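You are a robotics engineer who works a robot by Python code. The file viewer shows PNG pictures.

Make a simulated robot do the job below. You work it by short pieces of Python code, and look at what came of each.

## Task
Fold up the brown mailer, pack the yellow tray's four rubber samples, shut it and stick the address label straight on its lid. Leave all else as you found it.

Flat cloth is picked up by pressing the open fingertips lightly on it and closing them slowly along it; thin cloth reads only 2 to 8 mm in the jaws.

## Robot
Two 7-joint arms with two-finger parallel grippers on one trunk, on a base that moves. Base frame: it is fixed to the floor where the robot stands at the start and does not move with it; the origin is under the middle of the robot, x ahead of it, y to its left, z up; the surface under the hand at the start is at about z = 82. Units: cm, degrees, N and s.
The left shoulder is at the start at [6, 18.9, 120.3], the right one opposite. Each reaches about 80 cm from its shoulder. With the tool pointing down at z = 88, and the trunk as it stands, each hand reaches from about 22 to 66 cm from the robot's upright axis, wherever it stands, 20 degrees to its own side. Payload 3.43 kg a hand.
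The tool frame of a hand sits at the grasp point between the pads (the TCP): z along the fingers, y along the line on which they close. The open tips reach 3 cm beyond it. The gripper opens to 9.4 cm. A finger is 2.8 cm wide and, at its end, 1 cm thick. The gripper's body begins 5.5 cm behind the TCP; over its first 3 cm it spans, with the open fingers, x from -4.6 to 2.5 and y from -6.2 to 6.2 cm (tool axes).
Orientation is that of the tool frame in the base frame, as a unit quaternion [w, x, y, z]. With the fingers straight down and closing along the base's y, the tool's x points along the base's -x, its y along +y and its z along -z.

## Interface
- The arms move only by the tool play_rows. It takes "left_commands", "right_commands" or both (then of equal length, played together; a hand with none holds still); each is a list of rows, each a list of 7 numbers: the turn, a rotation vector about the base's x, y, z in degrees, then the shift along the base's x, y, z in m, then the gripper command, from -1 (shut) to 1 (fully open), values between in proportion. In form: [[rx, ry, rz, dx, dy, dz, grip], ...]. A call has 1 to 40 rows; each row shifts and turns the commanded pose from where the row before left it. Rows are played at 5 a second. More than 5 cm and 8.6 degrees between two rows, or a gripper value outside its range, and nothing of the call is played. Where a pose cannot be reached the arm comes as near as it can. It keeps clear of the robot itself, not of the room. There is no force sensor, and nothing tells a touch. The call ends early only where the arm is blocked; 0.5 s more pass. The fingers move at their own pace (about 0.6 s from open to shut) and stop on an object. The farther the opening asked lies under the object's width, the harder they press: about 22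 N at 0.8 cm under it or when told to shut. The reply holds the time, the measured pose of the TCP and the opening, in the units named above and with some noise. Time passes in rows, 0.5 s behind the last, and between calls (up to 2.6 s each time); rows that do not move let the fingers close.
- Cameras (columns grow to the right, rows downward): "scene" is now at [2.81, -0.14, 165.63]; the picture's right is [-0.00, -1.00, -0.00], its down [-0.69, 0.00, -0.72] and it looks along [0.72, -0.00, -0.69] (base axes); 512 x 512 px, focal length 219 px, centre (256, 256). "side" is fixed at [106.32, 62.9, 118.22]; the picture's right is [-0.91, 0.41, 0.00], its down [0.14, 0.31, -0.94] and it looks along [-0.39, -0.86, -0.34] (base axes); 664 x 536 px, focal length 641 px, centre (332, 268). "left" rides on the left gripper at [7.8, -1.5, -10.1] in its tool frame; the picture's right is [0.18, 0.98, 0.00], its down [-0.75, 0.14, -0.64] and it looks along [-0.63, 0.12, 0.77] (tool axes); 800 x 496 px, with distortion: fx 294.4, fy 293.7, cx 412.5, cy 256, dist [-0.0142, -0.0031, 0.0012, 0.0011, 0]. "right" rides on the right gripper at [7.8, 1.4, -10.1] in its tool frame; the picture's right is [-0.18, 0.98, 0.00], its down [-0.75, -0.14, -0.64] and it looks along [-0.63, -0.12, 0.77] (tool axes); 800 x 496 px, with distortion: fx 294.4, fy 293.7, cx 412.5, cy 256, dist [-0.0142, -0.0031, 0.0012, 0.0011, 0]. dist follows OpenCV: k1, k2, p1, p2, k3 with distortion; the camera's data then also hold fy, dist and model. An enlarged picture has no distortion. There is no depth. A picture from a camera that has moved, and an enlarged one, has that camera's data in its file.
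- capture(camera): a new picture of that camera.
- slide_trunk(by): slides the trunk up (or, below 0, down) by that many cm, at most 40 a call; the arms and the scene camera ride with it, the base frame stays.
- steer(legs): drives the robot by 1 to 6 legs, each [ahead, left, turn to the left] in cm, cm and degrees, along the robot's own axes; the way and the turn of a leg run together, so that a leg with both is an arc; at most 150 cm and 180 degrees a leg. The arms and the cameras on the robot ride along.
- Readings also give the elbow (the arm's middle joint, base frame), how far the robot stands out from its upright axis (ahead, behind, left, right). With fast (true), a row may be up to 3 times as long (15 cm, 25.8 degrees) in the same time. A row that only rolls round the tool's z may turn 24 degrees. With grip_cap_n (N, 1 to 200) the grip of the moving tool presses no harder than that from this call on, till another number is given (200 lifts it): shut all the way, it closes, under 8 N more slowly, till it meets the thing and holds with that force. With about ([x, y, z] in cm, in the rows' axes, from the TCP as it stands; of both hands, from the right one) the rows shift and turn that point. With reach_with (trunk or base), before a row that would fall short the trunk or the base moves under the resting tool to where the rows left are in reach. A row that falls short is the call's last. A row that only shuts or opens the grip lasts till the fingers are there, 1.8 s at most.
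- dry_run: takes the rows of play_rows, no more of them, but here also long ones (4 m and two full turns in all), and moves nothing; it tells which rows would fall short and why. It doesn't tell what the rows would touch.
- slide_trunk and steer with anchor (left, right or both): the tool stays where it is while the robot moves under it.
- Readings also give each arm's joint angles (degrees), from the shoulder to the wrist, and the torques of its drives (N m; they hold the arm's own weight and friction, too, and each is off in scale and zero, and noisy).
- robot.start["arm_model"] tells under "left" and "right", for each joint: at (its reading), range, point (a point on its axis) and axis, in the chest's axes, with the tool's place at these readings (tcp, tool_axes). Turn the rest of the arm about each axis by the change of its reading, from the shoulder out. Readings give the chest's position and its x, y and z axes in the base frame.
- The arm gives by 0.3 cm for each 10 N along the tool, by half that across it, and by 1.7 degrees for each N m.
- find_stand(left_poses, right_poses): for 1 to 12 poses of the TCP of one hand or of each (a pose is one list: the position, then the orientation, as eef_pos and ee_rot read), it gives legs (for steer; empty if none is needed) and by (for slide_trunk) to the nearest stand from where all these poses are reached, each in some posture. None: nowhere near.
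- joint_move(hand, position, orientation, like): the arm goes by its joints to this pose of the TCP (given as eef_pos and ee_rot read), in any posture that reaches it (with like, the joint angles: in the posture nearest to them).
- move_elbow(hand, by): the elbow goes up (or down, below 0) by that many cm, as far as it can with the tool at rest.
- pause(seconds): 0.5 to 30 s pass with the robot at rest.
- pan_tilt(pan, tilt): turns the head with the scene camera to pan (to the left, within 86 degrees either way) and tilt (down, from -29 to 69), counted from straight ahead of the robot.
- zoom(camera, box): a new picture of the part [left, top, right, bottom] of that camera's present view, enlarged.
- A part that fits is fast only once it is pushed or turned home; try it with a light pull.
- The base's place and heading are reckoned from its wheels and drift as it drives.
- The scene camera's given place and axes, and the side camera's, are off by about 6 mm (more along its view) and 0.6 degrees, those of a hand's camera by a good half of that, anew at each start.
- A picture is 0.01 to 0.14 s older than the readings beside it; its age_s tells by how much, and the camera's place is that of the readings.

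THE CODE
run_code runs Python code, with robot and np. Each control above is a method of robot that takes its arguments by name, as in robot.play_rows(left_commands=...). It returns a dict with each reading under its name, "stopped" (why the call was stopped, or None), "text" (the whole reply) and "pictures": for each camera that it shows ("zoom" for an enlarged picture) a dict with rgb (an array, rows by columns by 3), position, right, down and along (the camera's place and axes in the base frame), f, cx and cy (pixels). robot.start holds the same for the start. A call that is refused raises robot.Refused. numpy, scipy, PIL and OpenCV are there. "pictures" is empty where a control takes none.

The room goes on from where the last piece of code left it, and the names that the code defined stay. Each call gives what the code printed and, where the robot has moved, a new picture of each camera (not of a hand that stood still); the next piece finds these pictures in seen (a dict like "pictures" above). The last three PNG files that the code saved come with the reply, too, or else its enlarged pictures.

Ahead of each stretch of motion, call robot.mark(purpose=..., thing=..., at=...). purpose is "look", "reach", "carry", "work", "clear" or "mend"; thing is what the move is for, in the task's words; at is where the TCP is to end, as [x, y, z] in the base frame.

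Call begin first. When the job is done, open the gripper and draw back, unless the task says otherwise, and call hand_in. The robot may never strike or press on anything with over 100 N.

Request:
begin()

```text
The code runs in /workdir/runs/start0.
clock: 0.0
left_eef_pos: [43.61, 16.74, 102.18]
left_ee_rot: [-0.001, 0.0, 1.0, 0.0]
left_gripper_width: 9.42
left_joint angles: [-3.2, 23.0, 22.5, 101.7, 0.0, 32.8, 3.2]
left_joint torques: [0.53, -10.54, -9.53, -3.71, 0.35, 0.05, -0.06]
left_elbow: [26.06, 17.76, 143.46]
right_eef_pos: [19.22, -41.79, 105.65]
right_ee_rot: [-0.001, -0.001, 1.0, 0.0]
right_gripper_width: 9.39
right_joint angles: [60.1, 2.4, 24.2, 126.5, 0.0, 26.9, -60.1]
right_joint torques: [-0.21, -6.47, -6.74, -3.85, -0.01, -0.05, 0.09]
right_elbow: [11.52, -28.3, 148.96]
trunk travel left (down, up): [-77.5, 21.5]
robot x, y, heading: [0.05, 0.01, -0.1]
stands out: [48.2, 23.0, 25.7, 47.9]
chest position: [0.1, 0.02, 120.16]
chest axes: [[1.0, 0.0, -0.001], [0.0, 1.0, 0.0006], [0.001, -0.0006, 1.0]]
head pan, tilt: [-0.2, 43.7]
at 0 s; pictures: scene, right, left, side
```

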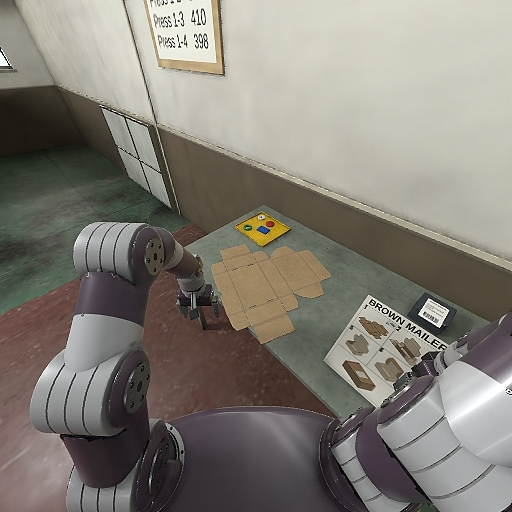

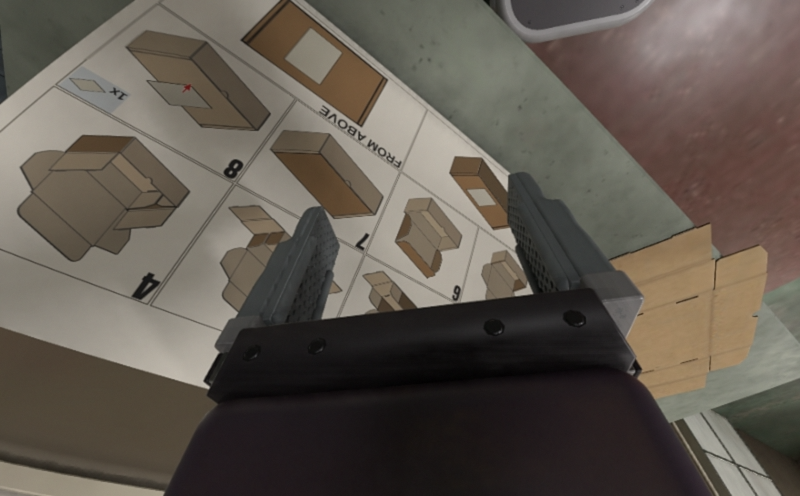

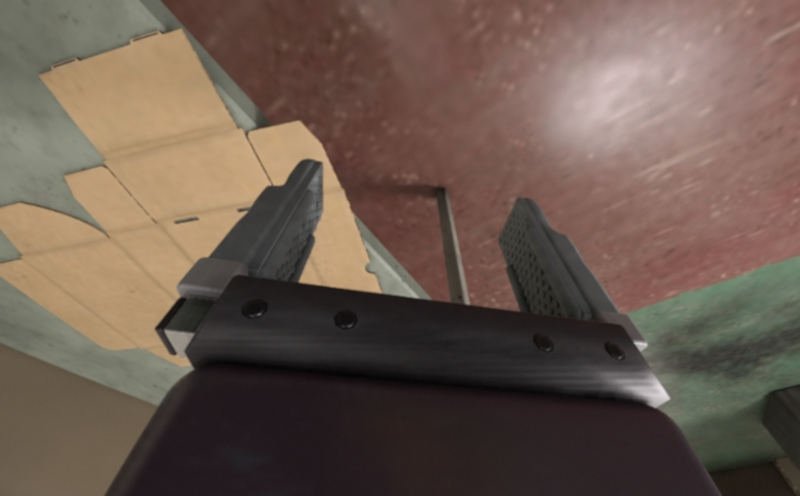

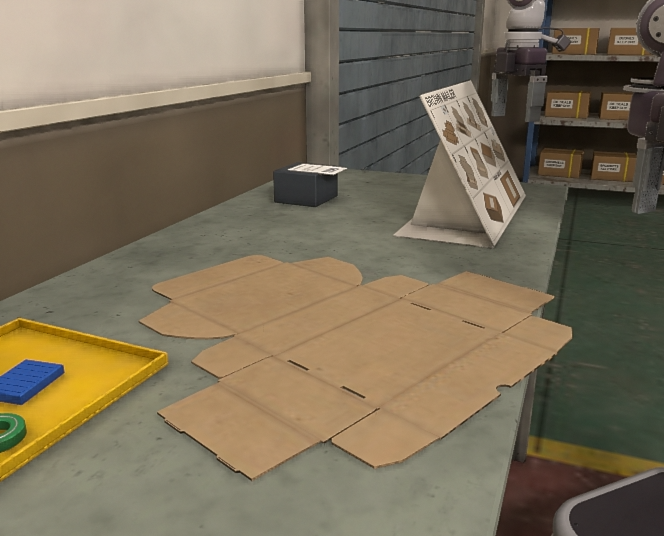

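```python
from PIL import Image
import cv2
print(robot.start.keys())
for k,v in robot.start['pictures'].items():
    print(k,{a:b for a,b in v.items() if a!='rgb'})
print(robot.start['arm_model'])
z=robot.zoom(camera='scene',box=[315,285,455,425])
print(z['text'])
z=robot.zoom(camera='scene',box=[200,220,340,360])
z=robot.zoom(camera='scene',box=[222,195,302,275])
```

```text
dict_keys(['stopped', 'text', 'clock', 'left_eef_pos', 'left_ee_rot', 'left_gripper_width', 'left_joint angles', 'left_joint torques', 'left_elbow', 'right_eef_pos', 'right_ee_rot', 'right_gripper_width', 'right_joint angles', 'right_joint torques', 'right_elbow', 'trunk travel left (down, up)', 'robot x, y, heading', 'stands out', 'chest position', 'chest axes', 'head pan, tilt', 'pictures', 'arm_model'])
scene {'position': array([ 2.8100e+00, -1.4000e-01,  1.6563e+02]), 'right': array([-3.7e-03, -1.0e+00, -6.0e-04]), 'down': array([-0.6919,  0.003 , -0.722 ]), 'along': array([ 0.722 , -0.0022, -0.6919]), 'f': 218.7, 'cx': 256.0, 'cy': 256.0, 'age_s': 0.048}
right {'position': array([ 11.27, -40.07, 115.76]), 'right': array([1.840e-01, 9.829e-01, 6.000e-04]), 'down': array([ 0.7538, -0.1415,  0.6416]), 'along': array([ 0.6307, -0.1176, -0.767 ]), 'f': 294.4, 'cx': 412.5, 'cy': 256.0, 'fy': 293.7, 'dist': array([-0.0142, -0.0031,  0.0012,  0.0011,  0.    ]), 'model': 'radial', 'age_s': 0.037}
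left {'position': array([ 36.06,  15.16, 112.18]), 'right': array([-0.183 ,  0.9831,  0.0011]), 'down': array([0.7554, 0.1399, 0.6402]), 'along': array([ 0.6292,  0.118 , -0.7682]), 'f': 294.4, 'cx': 412.5, 'cy': 256.0, 'fy': 293.7, 'dist': array([-0.0142, -0.0031,  0.0012,  0.0011,  0.    ]), 'model': 'radial', 'age_s': 0.05}
side {'position': array([106.32,  62.9 , 118.22]), 'right': array([-0.9109,  0.4127,  0.    ]), 'down': array([ 0.1413,  0.3118, -0.9396]), 'along': array([-0.3877, -0.8558, -0.3423]), 'f': 640.6, 'cx': 332.0, 'cy': 268.0, 'age_s': 0.037}
{'left': {'at': [-3.18, 23.0, 22.55, 101.65, 0.0, 32.79, 3.18], 'range': [[-129.0, 129.0], [-18.0, 155.0], [-26.0, 95.0], [2.0, 147.0], [-164.0, 164.0], [-115.0, 55.0], [-172.0, 172.0]], 'point': [[5.89, 18.95, -9.97], [5.88, 18.96, 0.03], [12.06, 18.63, 14.65], [25.8, 17.87, 23.31], [33.39, 17.44, 17.92], [43.36, 16.88, 2.47], [43.36, 16.87, -4.53]], 'axis': [[-0.001, 0.0006, 1.0], [0.0555, 0.9985, -0.0006], [0.0555, 0.9985, -0.0006], [0.0555, 0.9985, -0.0006], [-0.5416, 0.0306, 0.8401], [0.0556, 0.9985, -0.0006], [-0.001, 0.0006, 1.0]], 'slides': [False, False, False, False, False, False, False], 'tcp': [43.38, 16.87, -18.03], 'tool_axes': [[-1.0, 0.0, -0.001], [0.0, 1.0, -0.0006], [0.001, -0.0006, -1.0]]}, 'right': {'at': [60.15, 2.35, 24.22, 126.49, -0.01, 26.92, -60.14], 'range': [[-129.0, 129.0], [-18.0, 155.0], [-26.0, 95.0], [2.0, 147.0], [-164.0, 164.0], [-115.0, 55.0], [-172.0, 172.0]], 'point': [[5.89, -18.81, -9.94], [5.88, -18.81, 0.06], [6.19, -19.36, 15.92], [11.26, -28.2, 28.58], [14.75, -34.29, 22.44], [18.92, -41.52, 6.05], [18.92, -41.53, -0.95]], 'axis': [[0.001, -0.0006, -1.0], [0.8673, 0.4978, 0.0005], [0.8673, 0.4978, 0.0005], [0.8673, 0.4978, 0.0005], [0.2264, -0.3935, -0.891], [0.8672, 0.4979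, 0.0004], [0.001, -0.0009, -1.0]], 'slides': [False, False, False, False, False, False, False], 'tcp': [18.94, -41.54, -14.45], 'tool_axes': [[-1.0, -0.0001, -0.001], [-0.0001, 1.0, -0.0009], [0.001, -0.0009, -1.0]]}}
3.66 times; it has an f, cx and cy of its own
at 0 s; pictures: 002_zoom.png, 003_zoom.png, 004_zoom.png
```

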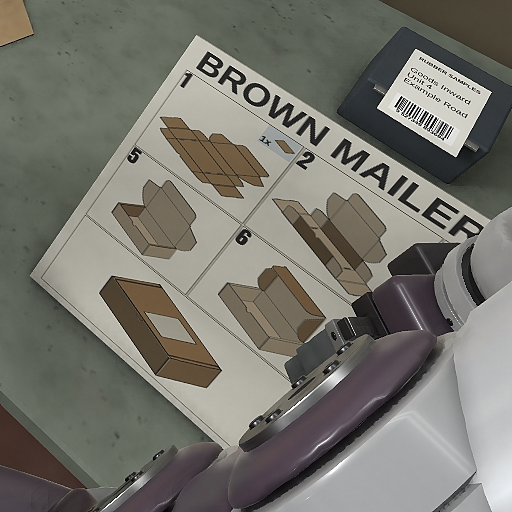

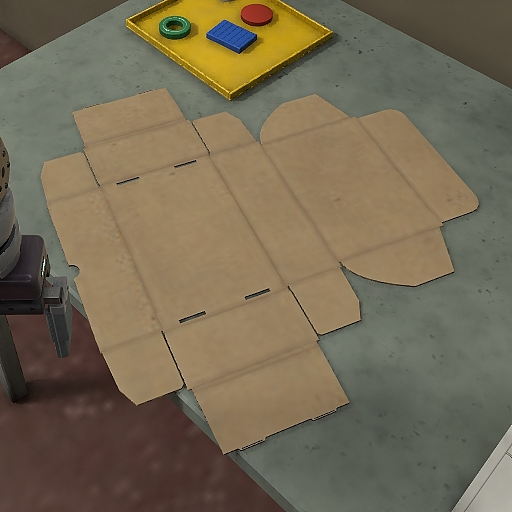

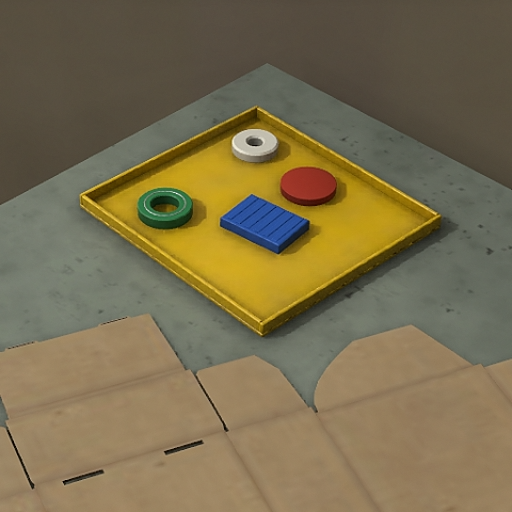

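```python
def save(im,name): Image.fromarray(np.ascontiguousarray(im)).save(name)
z=robot.zoom(camera='right',box=[0,0,560,347]); save(z['pictures']['zoom']['rgb'][::-1,::-1],'a.png')
z=robot.zoom(camera='right',box=[0,90,330,295]); save(z['pictures']['zoom']['rgb'][::-1,::-1],'b.png')
z=robot.zoom(camera='side',box=[385,75,555,255]); save(z['pictures']['zoom']['rgb'],'c.png')
```

```text
at 0 s; pictures: a.png, b.png, c.png
```

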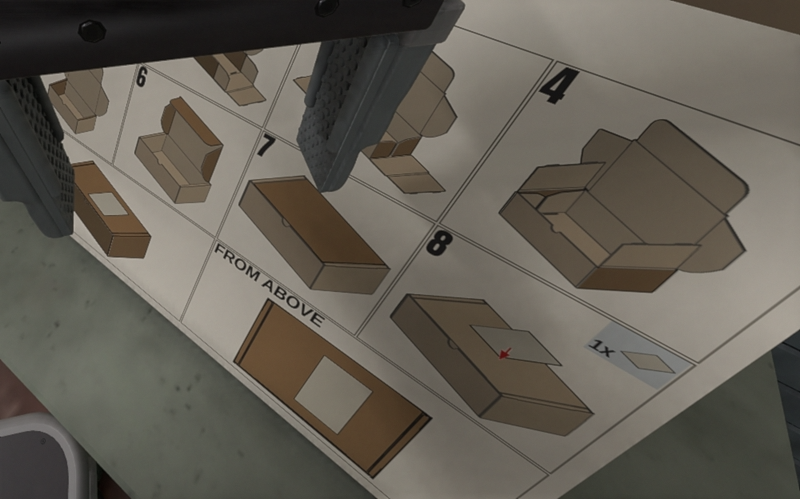

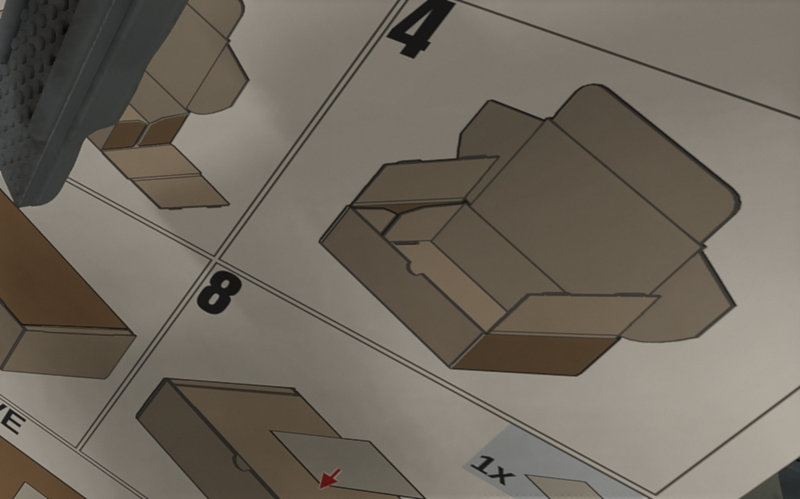

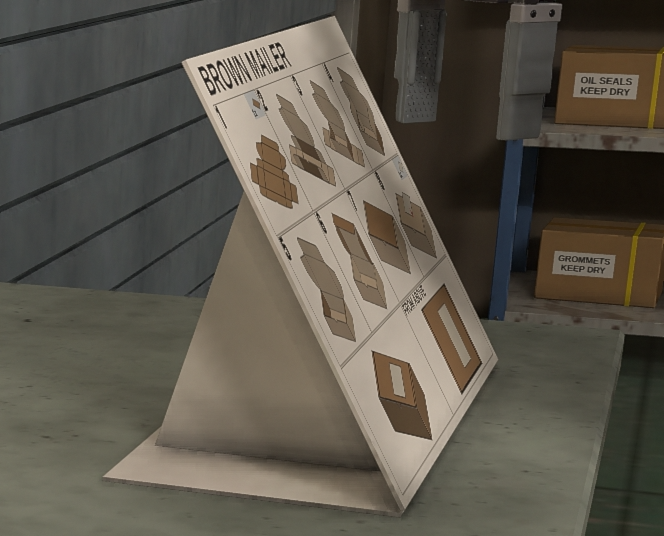

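```python
z=robot.zoom(camera='scene',box=[338,300,425,387]); save(z['pictures']['zoom']['rgb'],'a.png')
z=robot.zoom(camera='right',box=[330,140,550,320]); save(z['pictures']['zoom']['rgb'][::-1,::-1],'b.png')
z=robot.zoom(camera='scene',box=[400,282,470,352]); save(z['pictures']['zoom']['rgb'],'c.png')
```

```text
at 0 s; pictures: a.png, b.png, c.png
```

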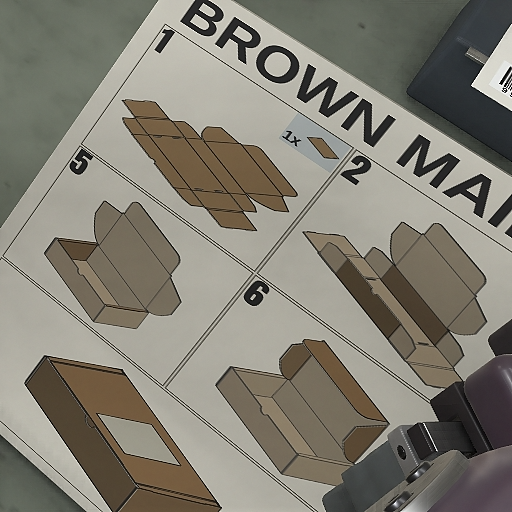

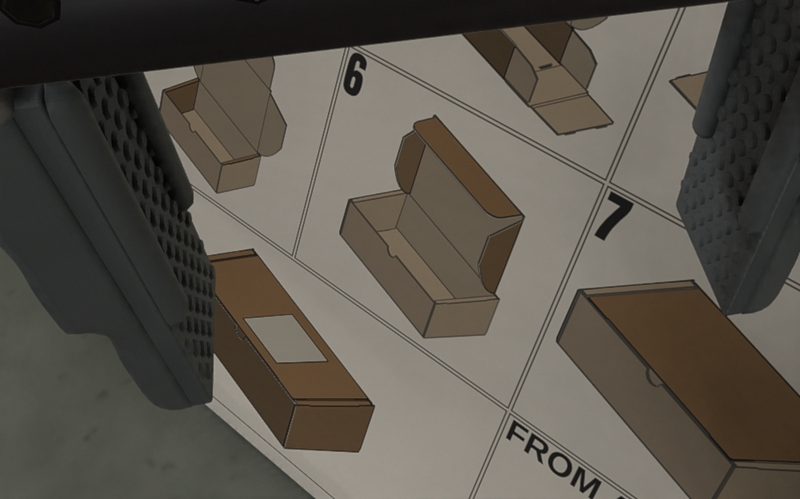

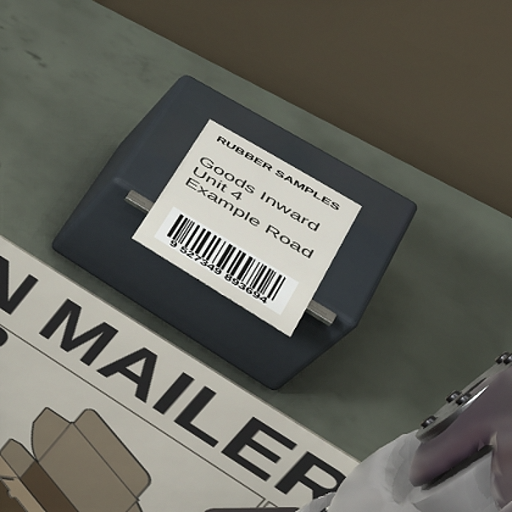

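```python
from scipy.spatial.transform import Rotation as Rot
def ray(c,u,v):
    fy=c.get('fy',c['f'])
    x=(u-c['cx'])/c['f']; y=(v-c['cy'])/fy
    if c.get('dist') is not None:
        K=np.array([[c['f'],0,c['cx']],[0,fy,c['cy']],[0,0,1.]])
        x,y=cv2.undistortPoints(np.array([[[u,v]]],float),K,np.array(c['dist']))[0,0]
    d=np.array(c['along'])+x*np.array(c['right'])+y*np.array(c['down'])
    return np.array(c['position'],float),d/np.linalg.norm(d)
def onz(c,u,v,z):
    o,d=ray(c,u,v); return o+d*(z-o[2])/d[2]
def proj(c,P):
    P=np.asarray(P,float); q=P-np.array(c['position'])
    zc=q@np.array(c['along']); x=q@np.array(c['right'])/zc; y=q@np.array(c['down'])/zc
    if c.get('dist') is not None:
        k1,k2,p1,p2,k3=c['dist']; r2=x*x+y*y; s=1+k1*r2+k2*r2*r2+k3*r2**3
        x,y=x*s+2*p1*x*y+p2*(r2+2*x*x), y*s+p1*(r2+2*y*y)+2*p2*x*y
    u=c['cx']+c['f']*x; v=c['cy']+c.get('fy',c['f'])*y
    u=np.where(zc>0.5,u,-1e4)
    return np.stack([u,v],-1)
def tri(*obs):
    A=np.zeros((3,3));b=np.zeros(3);R=[]
    for c,u,v in obs:
        o,d=ray(c,u,v);M=np.eye(3)-np.outer(d,d);A+=M;b+=M@o;R.append((o,M))
    p=np.linalg.solve(A,b)
    return p,[round(float(np.linalg.norm(M@(p-o))),2) for o,M in R]
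def ortho(c,O,ex,ey,xr,yr,s=14,grid=5):
    # picture: right=ex, up=ey
    O=np.array(O,float);ex=np.array(ex,float);ey=np.array(ey,float)
    W=int((xr[1]-xr[0])*s);H=int((yr[1]-yr[0])*s)
    X,Y=np.meshgrid(xr[0]+(np.arange(W)+.5)/s,yr[1]-(np.arange(H)+.5)/s)
    P=O+X[...,None]*ex+Y[...,None]*ey
    uv=proj(c,P).astype(np.float32)-0.5
    im=cv2.remap(c['rgb'],uv[...,0],uv[...,1],cv2.INTER_CUBIC).copy()
    if grid:
        for gx in np.arange(np.ceil(xr[0]/grid)*grid,xr[1],grid):
            px=int((gx-xr[0])*s); cv2.putText(im,'%g'%gx,(px-8,12),0,0.4,(255,255,0),1)
            for gy in np.arange(np.ceil(yr[0]/grid)*grid,yr[1],grid):
                py=int((yr[1]-gy)*s); cv2.drawMarker(im,(px,py),(0,255,255),cv2.MARKER_CROSS,5,1)
        for gy in np.arange(np.ceil(yr[0]/grid)*grid,yr[1],grid):
            py=int((yr[1]-gy)*s); cv2.putText(im,'%g'%gy,(2,py+4),0,0.4,(255,255,0),1)
    return im
def zoom(cam,box): return robot.zoom(camera=cam,box=[int(b) for b in box])['pictures']['zoom']
S0=robot.start['pictures']
zs=zoom('scene',[200,220,340,360])
zd=zoom('side',[120,200,600,536])
save(ortho(zs,[0,0,82.3],[0,-1,0],[1,0,0],[-35,35],[35,105],12),'a.png')
save(ortho(zd,[0,0,82.3],[0,-1,0],[1,0,0],[-35,35],[35,105],12),'b.png')
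save(ortho(S0['left'],[0,0,82.3],[0,-1,0],[1,0,0],[-35,35],[35,105],12),'c.png')
```

```text
at 0 s; pictures: a.png, b.png, c.png
```

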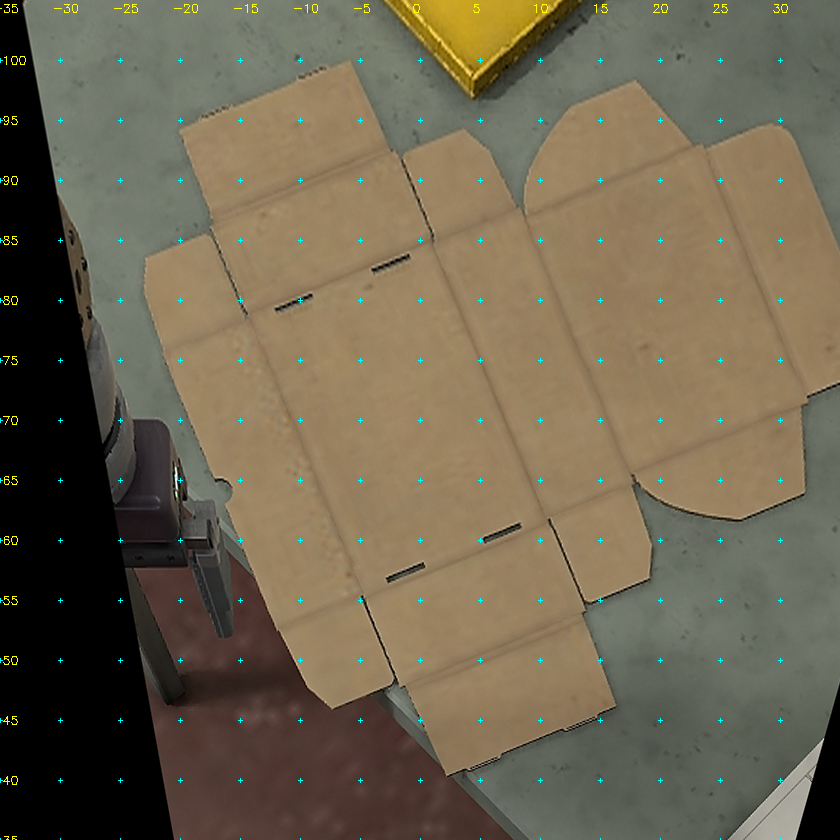

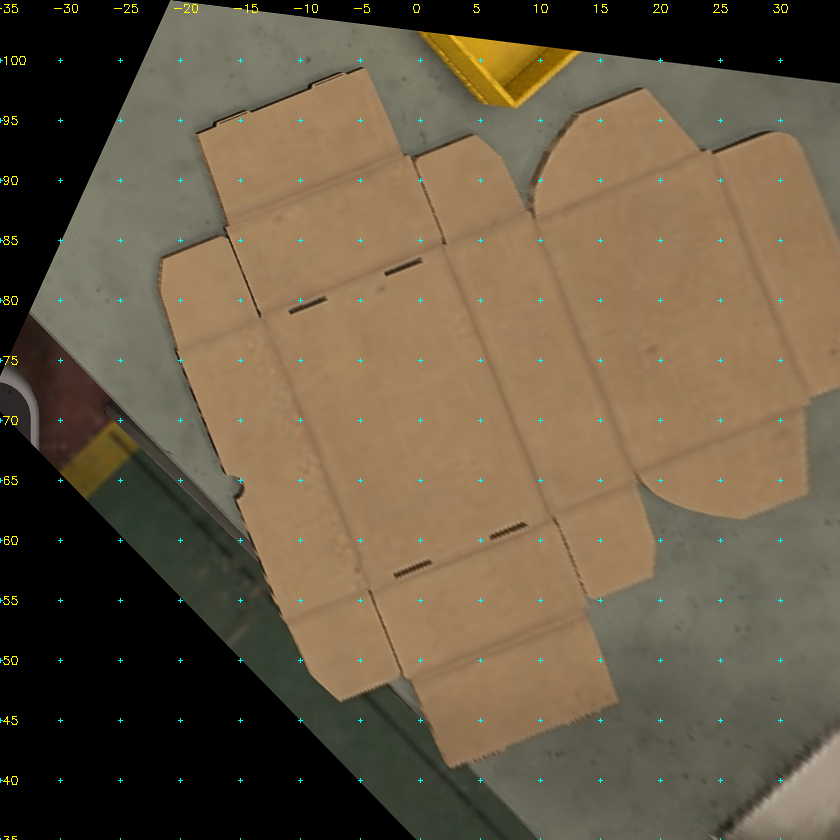

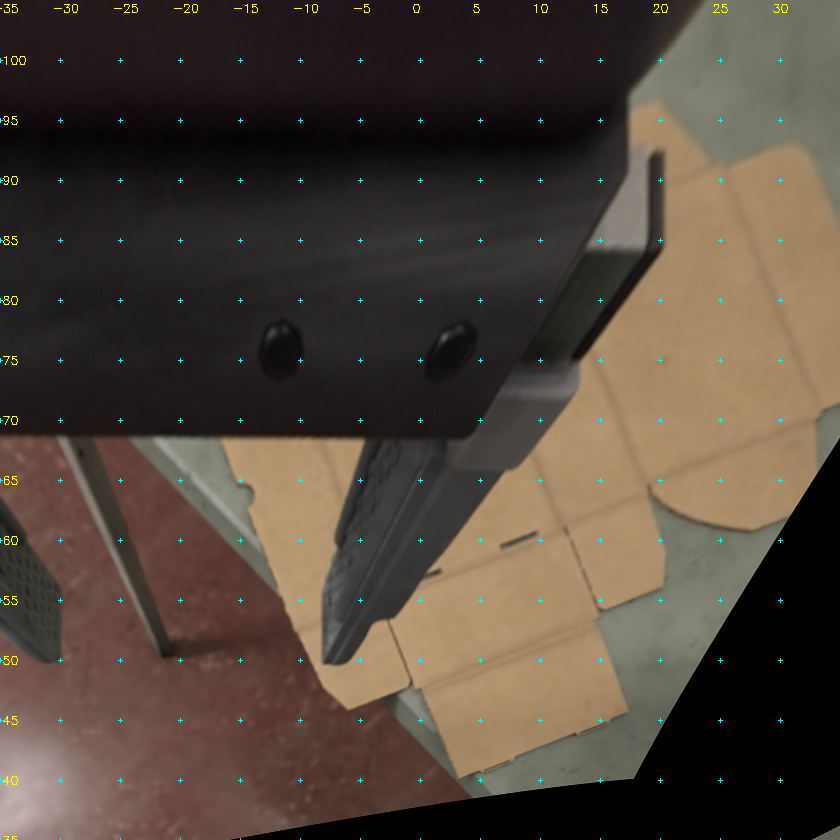

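```python
z1=zoom('side',[140,350,350,500]);save(z1['rgb'],'a.png')
z2=zoom('side',[400,260,600,420]);save(z2['rgb'],'b.png')
z3=zoom('side',[125,235,305,380]);save(z3['rgb'],'c.png')
```

```text
at 0 s; pictures: a.png, b.png, c.png
```

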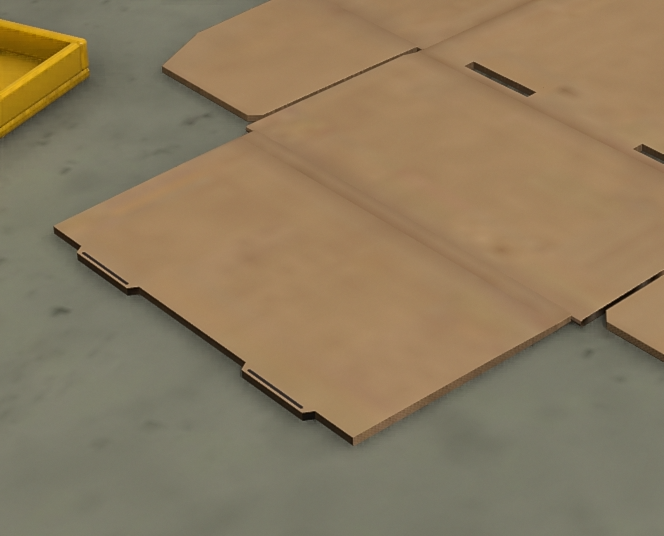

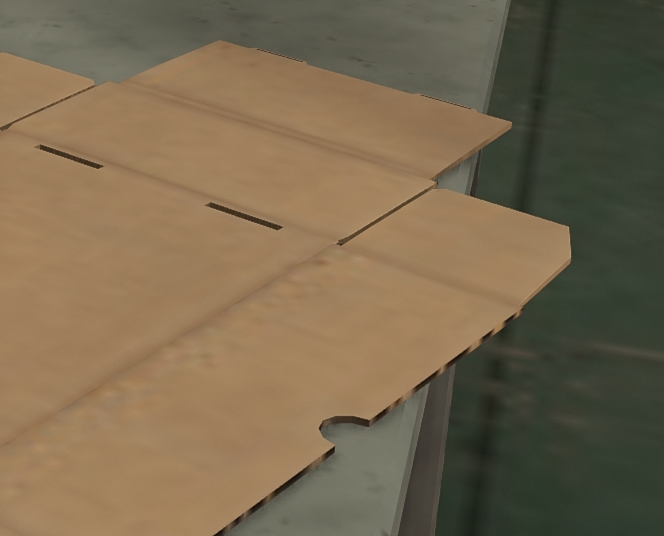

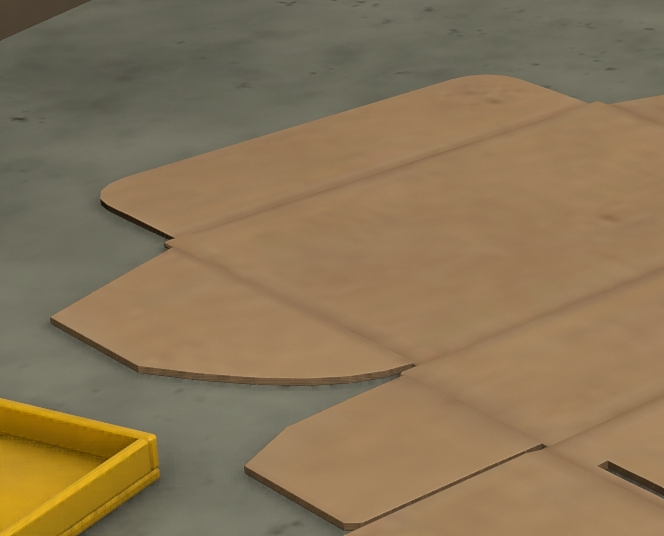

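```python
def mosaic(cam,base,O,ex,ey,xr,yr,s=14,grid=5,size=90):
    # stitched orthophoto from several enlarged pictures
    O=np.array(O,float);ex=np.array(ex,float);ey=np.array(ey,float)
    W=int((xr[1]-xr[0])*s);H=int((yr[1]-yr[0])*s)
    X,Y=np.meshgrid(xr[0]+(np.arange(W)+.5)/s,yr[1]-(np.arange(H)+.5)/s)
    P=O+X[...,None]*ex+Y[...,None]*ey
    uv=proj(base,P); h,w=base['rgb'].shape[:2]
    ok=(uv[...,0]>0)&(uv[...,0]<w)&(uv[...,1]>0)&(uv[...,1]<h)
    out=np.zeros((H,W,3),np.uint8)
    sw=size; sh=int(size*h/w)
    u0,v0=uv[ok].min(0); u1,v1=uv[ok].max(0)
    for a in np.arange(u0-3,u1,sw-6):
        for b in np.arange(v0-3,v1,sh-6):
            a_=int(np.clip(a,0,w-sw));b_=int(np.clip(b,0,h-sh))
            m=ok&(uv[...,0]>a_+1)&(uv[...,0]<a_+sw-1)&(uv[...,1]>b_+1)&(uv[...,1]<b_+sh-1)
            if m.sum()<50: continue
            c=zoom(cam,[a_,b_,a_+sw,b_+sh])
            q=proj(c,P).astype(np.float32)-0.5
            im=cv2.remap(c['rgb'],q[...,0],q[...,1],cv2.INTER_CUBIC)
            out[m]=im[m]
    if grid:
        for gx in np.arange(np.ceil(xr[0]/grid)*grid,xr[1],grid):
            px=int((gx-xr[0])*s); cv2.putText(out,'%g'%gx,(px-8,12),0,0.4,(255,255,0),1)
            for gy in np.arange(np.ceil(yr[0]/grid)*grid,yr[1],grid):
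                py=int((yr[1]-gy)*s); cv2.drawMarker(out,(px,py),(0,255,255),cv2.MARKER_CROSS,5,1)
        for gy in np.arange(np.ceil(yr[0]/grid)*grid,yr[1],grid):
            py=int((yr[1]-gy)*s); cv2.putText(out,'%g'%gy,(2,py+4),0,0.4,(255,255,0),1)
    return out
th=np.radians(-68.2); ev=np.array([np.cos(th),np.sin(th),0]); eu=np.array([np.sin(th),-np.cos(th),0])
O=np.array([70.3,1.7,82.3])
save(mosaic('scene',S0['scene'],O,eu,ev,[-32,32],[-20,42],16),'a.png')
save(mosaic('side',S0['side'],O+[0,-0.7,0],eu,ev,[-32,32],[-20,42],16,size=200),'b.png')
save(ortho(S0['scene'],[0,0,82],[0,-1,0],[1,0,0],[-80,110],[-20,160],5,grid=10),'c.png')
print(robot.capture(camera='scene')['clock'])
```

```text
Traceback (most recent call last):
  File "code6", line 35, in <module>
    print(robot.capture(camera='scene')['clock'])
          ~~~~~~~~~~~~~~~~~~~~~~~~~~~~~^^^^^^^^^
KeyError: 'clock'
at 0 s; pictures: a.png, b.png, c.png
```

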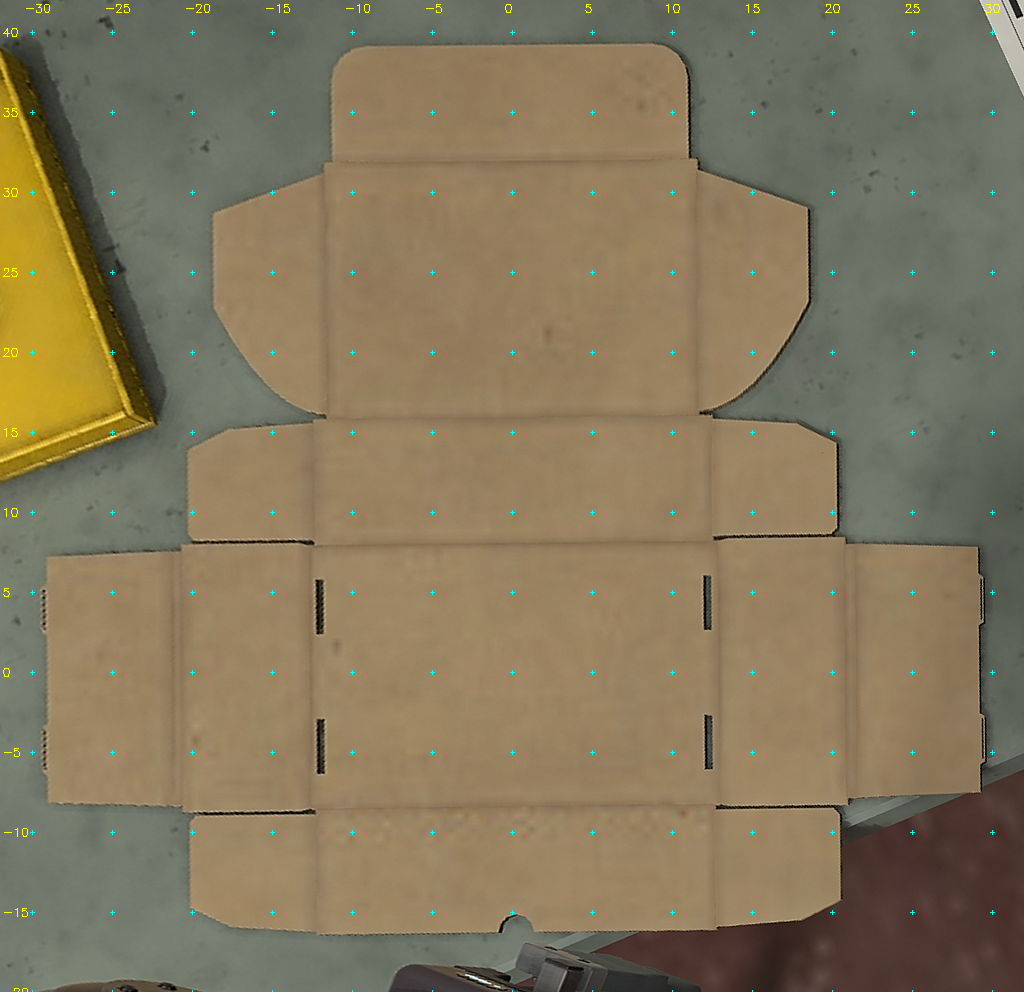

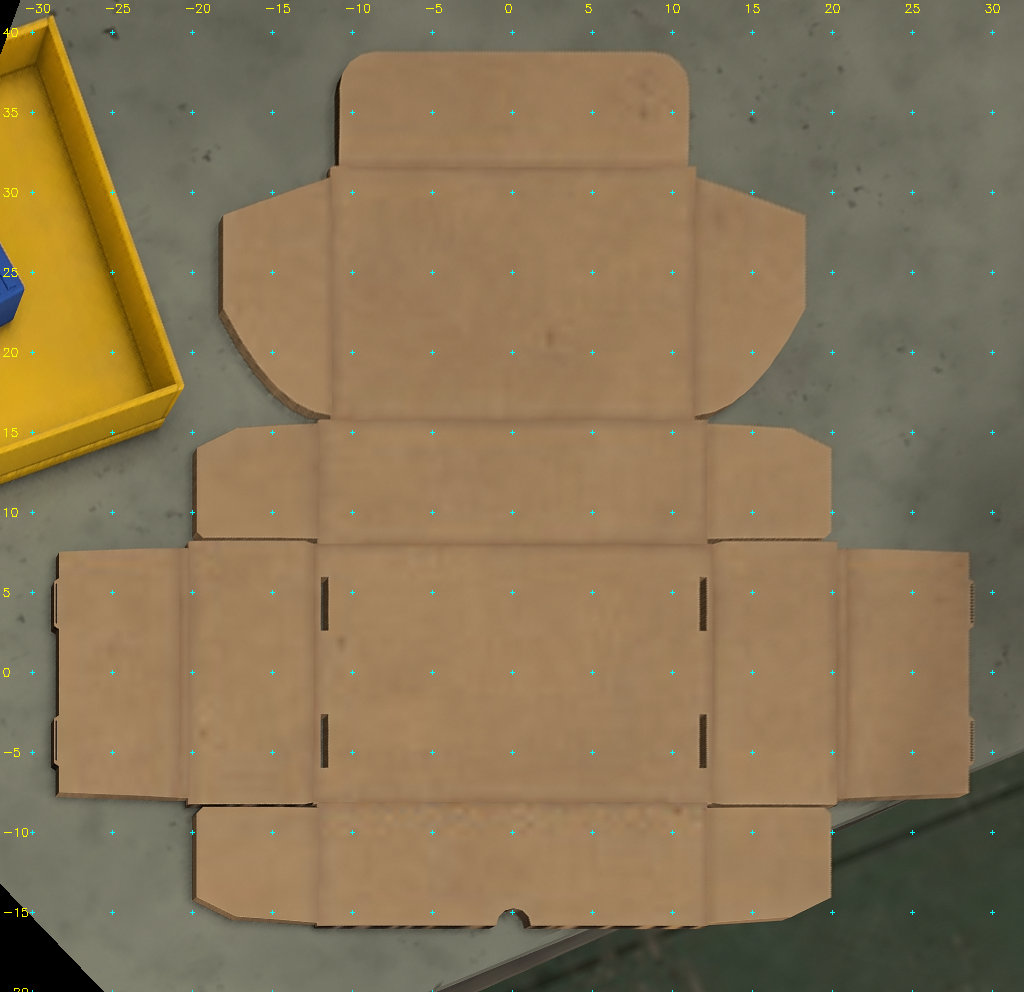

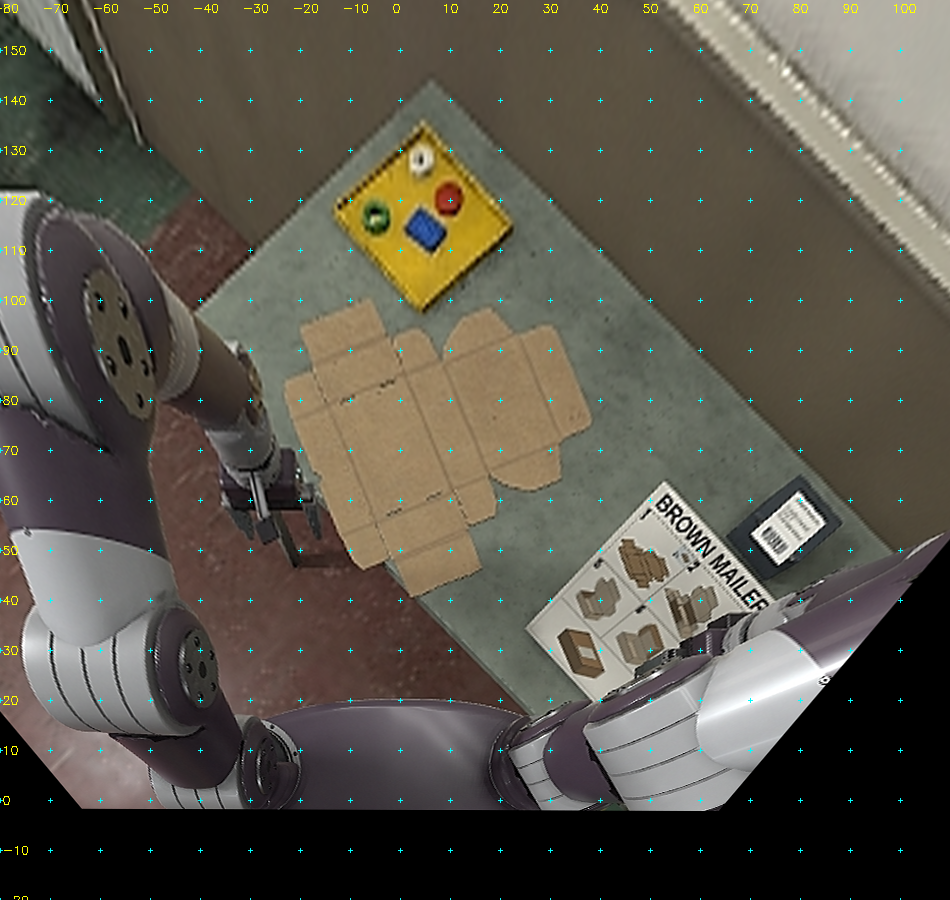

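```python
z1=zoom('side',[450,0,610,129]);save(z1['rgb'],'a.png')
z2=zoom('left',[230,140,390,240]);save(z2['rgb'],'b.png')
z3=zoom('scene',[160,255,245,340]);save(z3['rgb'],'c.png')
```

```text
at 0 s; pictures: a.png, b.png, c.png
```

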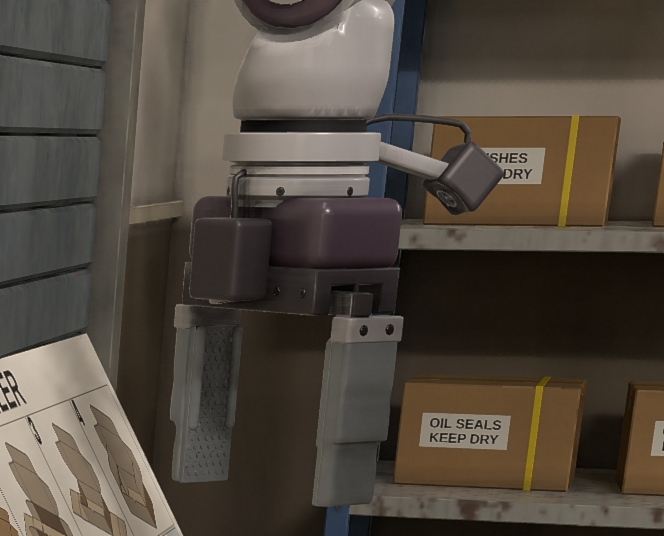

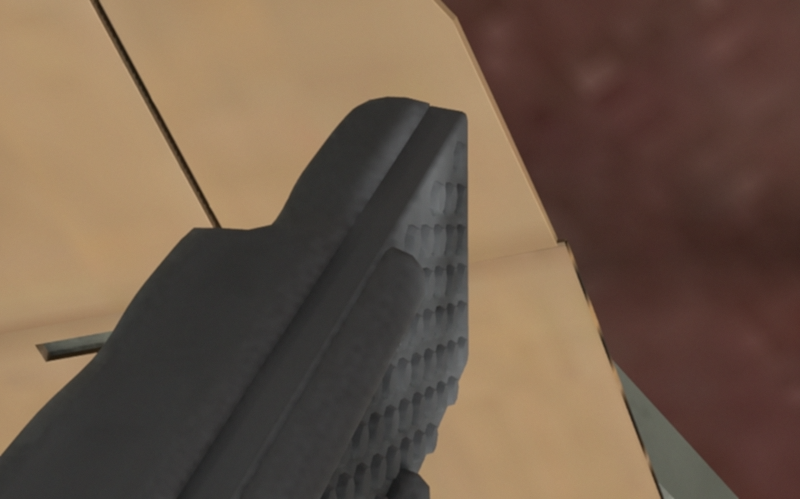

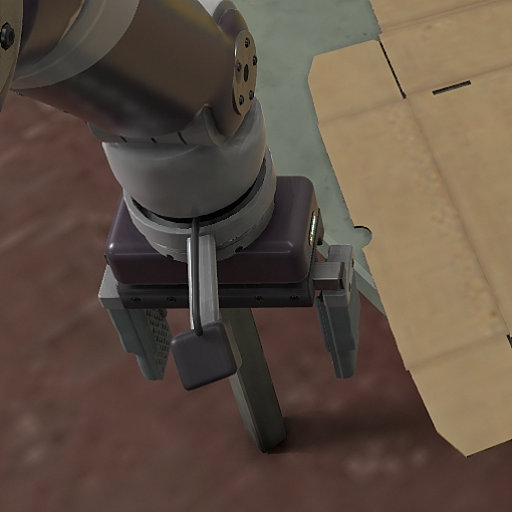

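```python
def axes(hd):
    th=np.radians(hd); return np.array([np.sin(th),-np.cos(th),0]),np.array([np.cos(th),np.sin(th),0])
tu,tv=axes(-45)
OT=np.array([62,18,82.0])
save(mosaic('scene',S0['scene'],OT,tu,tv,[-50,80],[-15,70],8,size=128),'a.png')
save(ortho(S0['side'],OT,tu,tv,[-50,130],[-15,70],6),'b.png')
save(ortho(S0['left'],OT,tu,tv,[-50,80],[-15,70],8),'c.png')
```

```text
at 0 s; pictures: a.png, b.png, c.png
```

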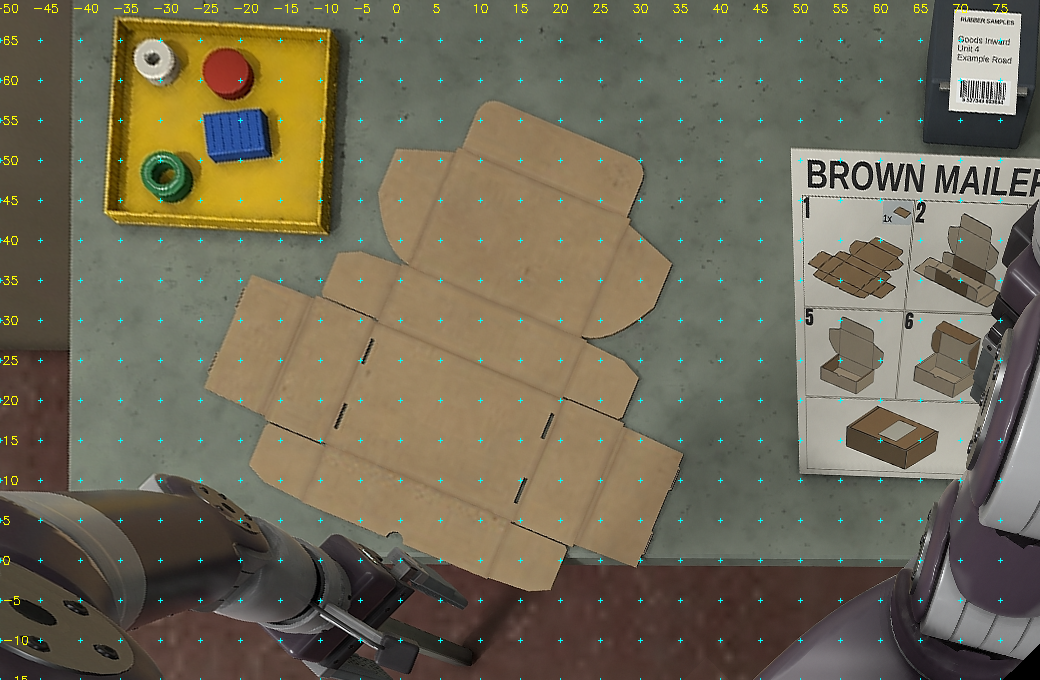

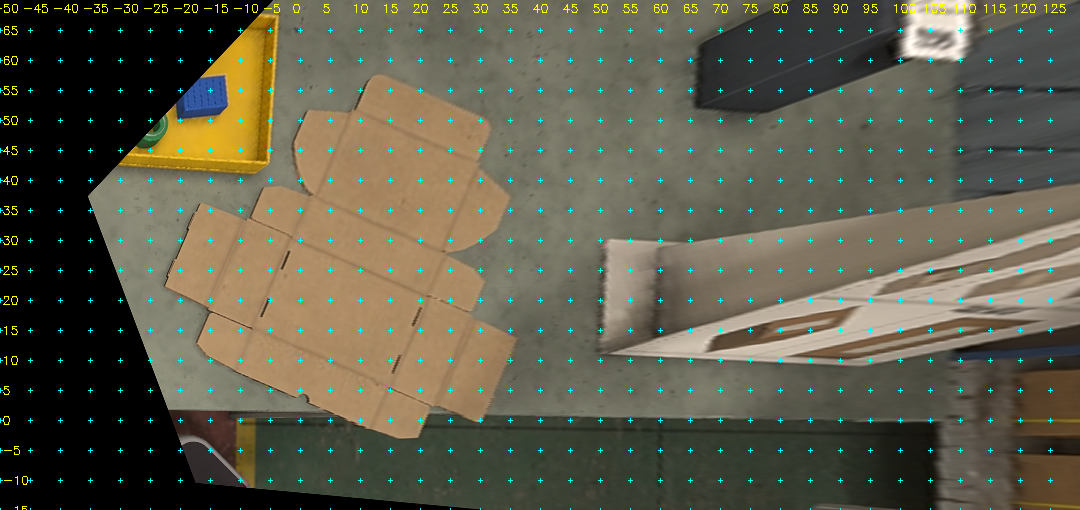

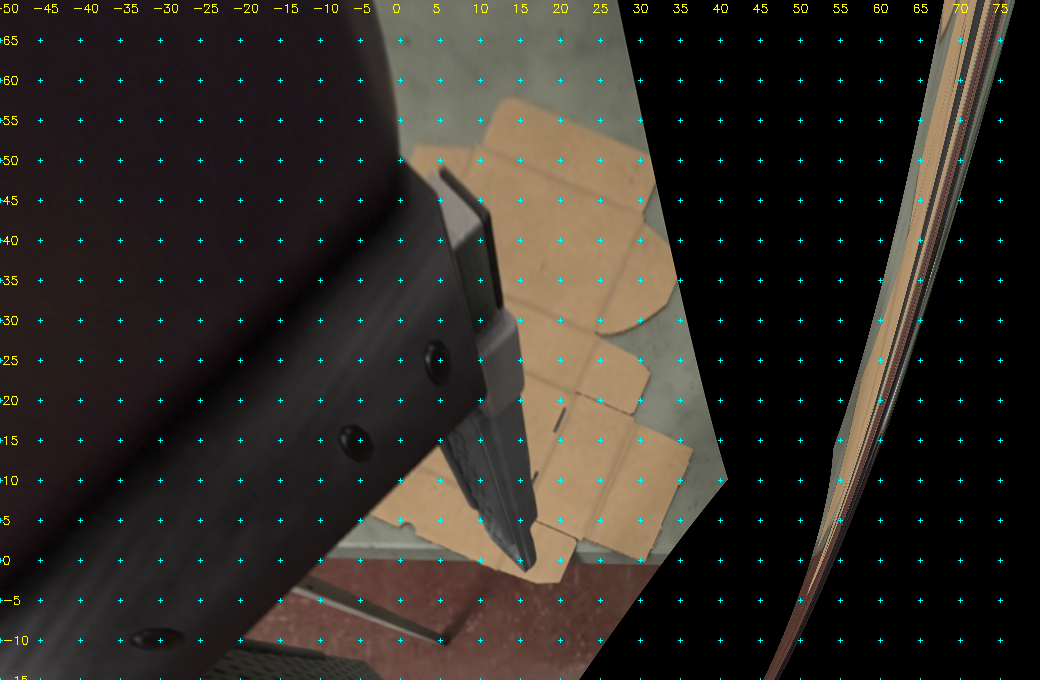

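```python
def drive_to(x,y,hd,cur,**kw):
    x0,y0,h0=cur
    d=np.array([x-x0,y-y0]); dh=hd-h0; t=np.radians(dh)
    a=-np.radians(h0)-t/2
    l=np.array([[np.cos(a),-np.sin(a)],[np.sin(a),np.cos(a)]])@d/(np.sinc(t/2/np.pi))
    print('leg',l,dh)
    return robot.steer(legs=[[float(l[0]),float(l[1]),float(dh)]],**kw)
robot.mark(purpose='reach',thing='brown mailer',at=[72,26,102])
r=drive_to(29.7,45.2,-45.6,robot.start['robot x, y, heading'])
print(r['text'])
```

```text
leg [10.0366853  54.58029544] -45.5
clock: 3.3
left_eef_pos: [71.3, 24.74, 102.2]
left_ee_rot: [0.0, 0.391, 0.92, 0.001]
left_gripper_width: 9.42
left_joint angles: [-3.2, 23.1, 22.5, 101.6, -0.1, 32.9, 3.2]
left_joint torques: [0.17, -10.16, -9.23, -3.75, 0.3, 0.12, 0.01]
left_elbow: [59.9, 38.04, 143.75]
right_eef_pos: [12.27, 1.86, 105.66]
right_ee_rot: [0.0, 0.392, 0.92, 0.0]
right_gripper_width: 9.39
right_joint angles: [60.1, 2.3, 24.2, 126.5, -0.1, 27.0, -60.0]
right_joint torques: [-0.44, -6.37, -6.82, -3.94, 0.01, 0.06, 0.06]
right_elbow: [16.59, 16.82, 148.68]
trunk travel left (down, up): [-77.5, 21.5]
robot x, y, heading: [29.33, 44.6, -46.0]
stands out: [48.2, 24.5, 25.8, 48.0]
chest position: [29.15, 44.54, 120.23]
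chest axes: [[0.6925, -0.7214, -0.0006], [0.7214, 0.6925, 0.0016], [-0.0008, -0.0016, 1.0]]
head pan, tilt: [-0.2, 43.7]
at 3 s; pictures: scene, right, left, side
```

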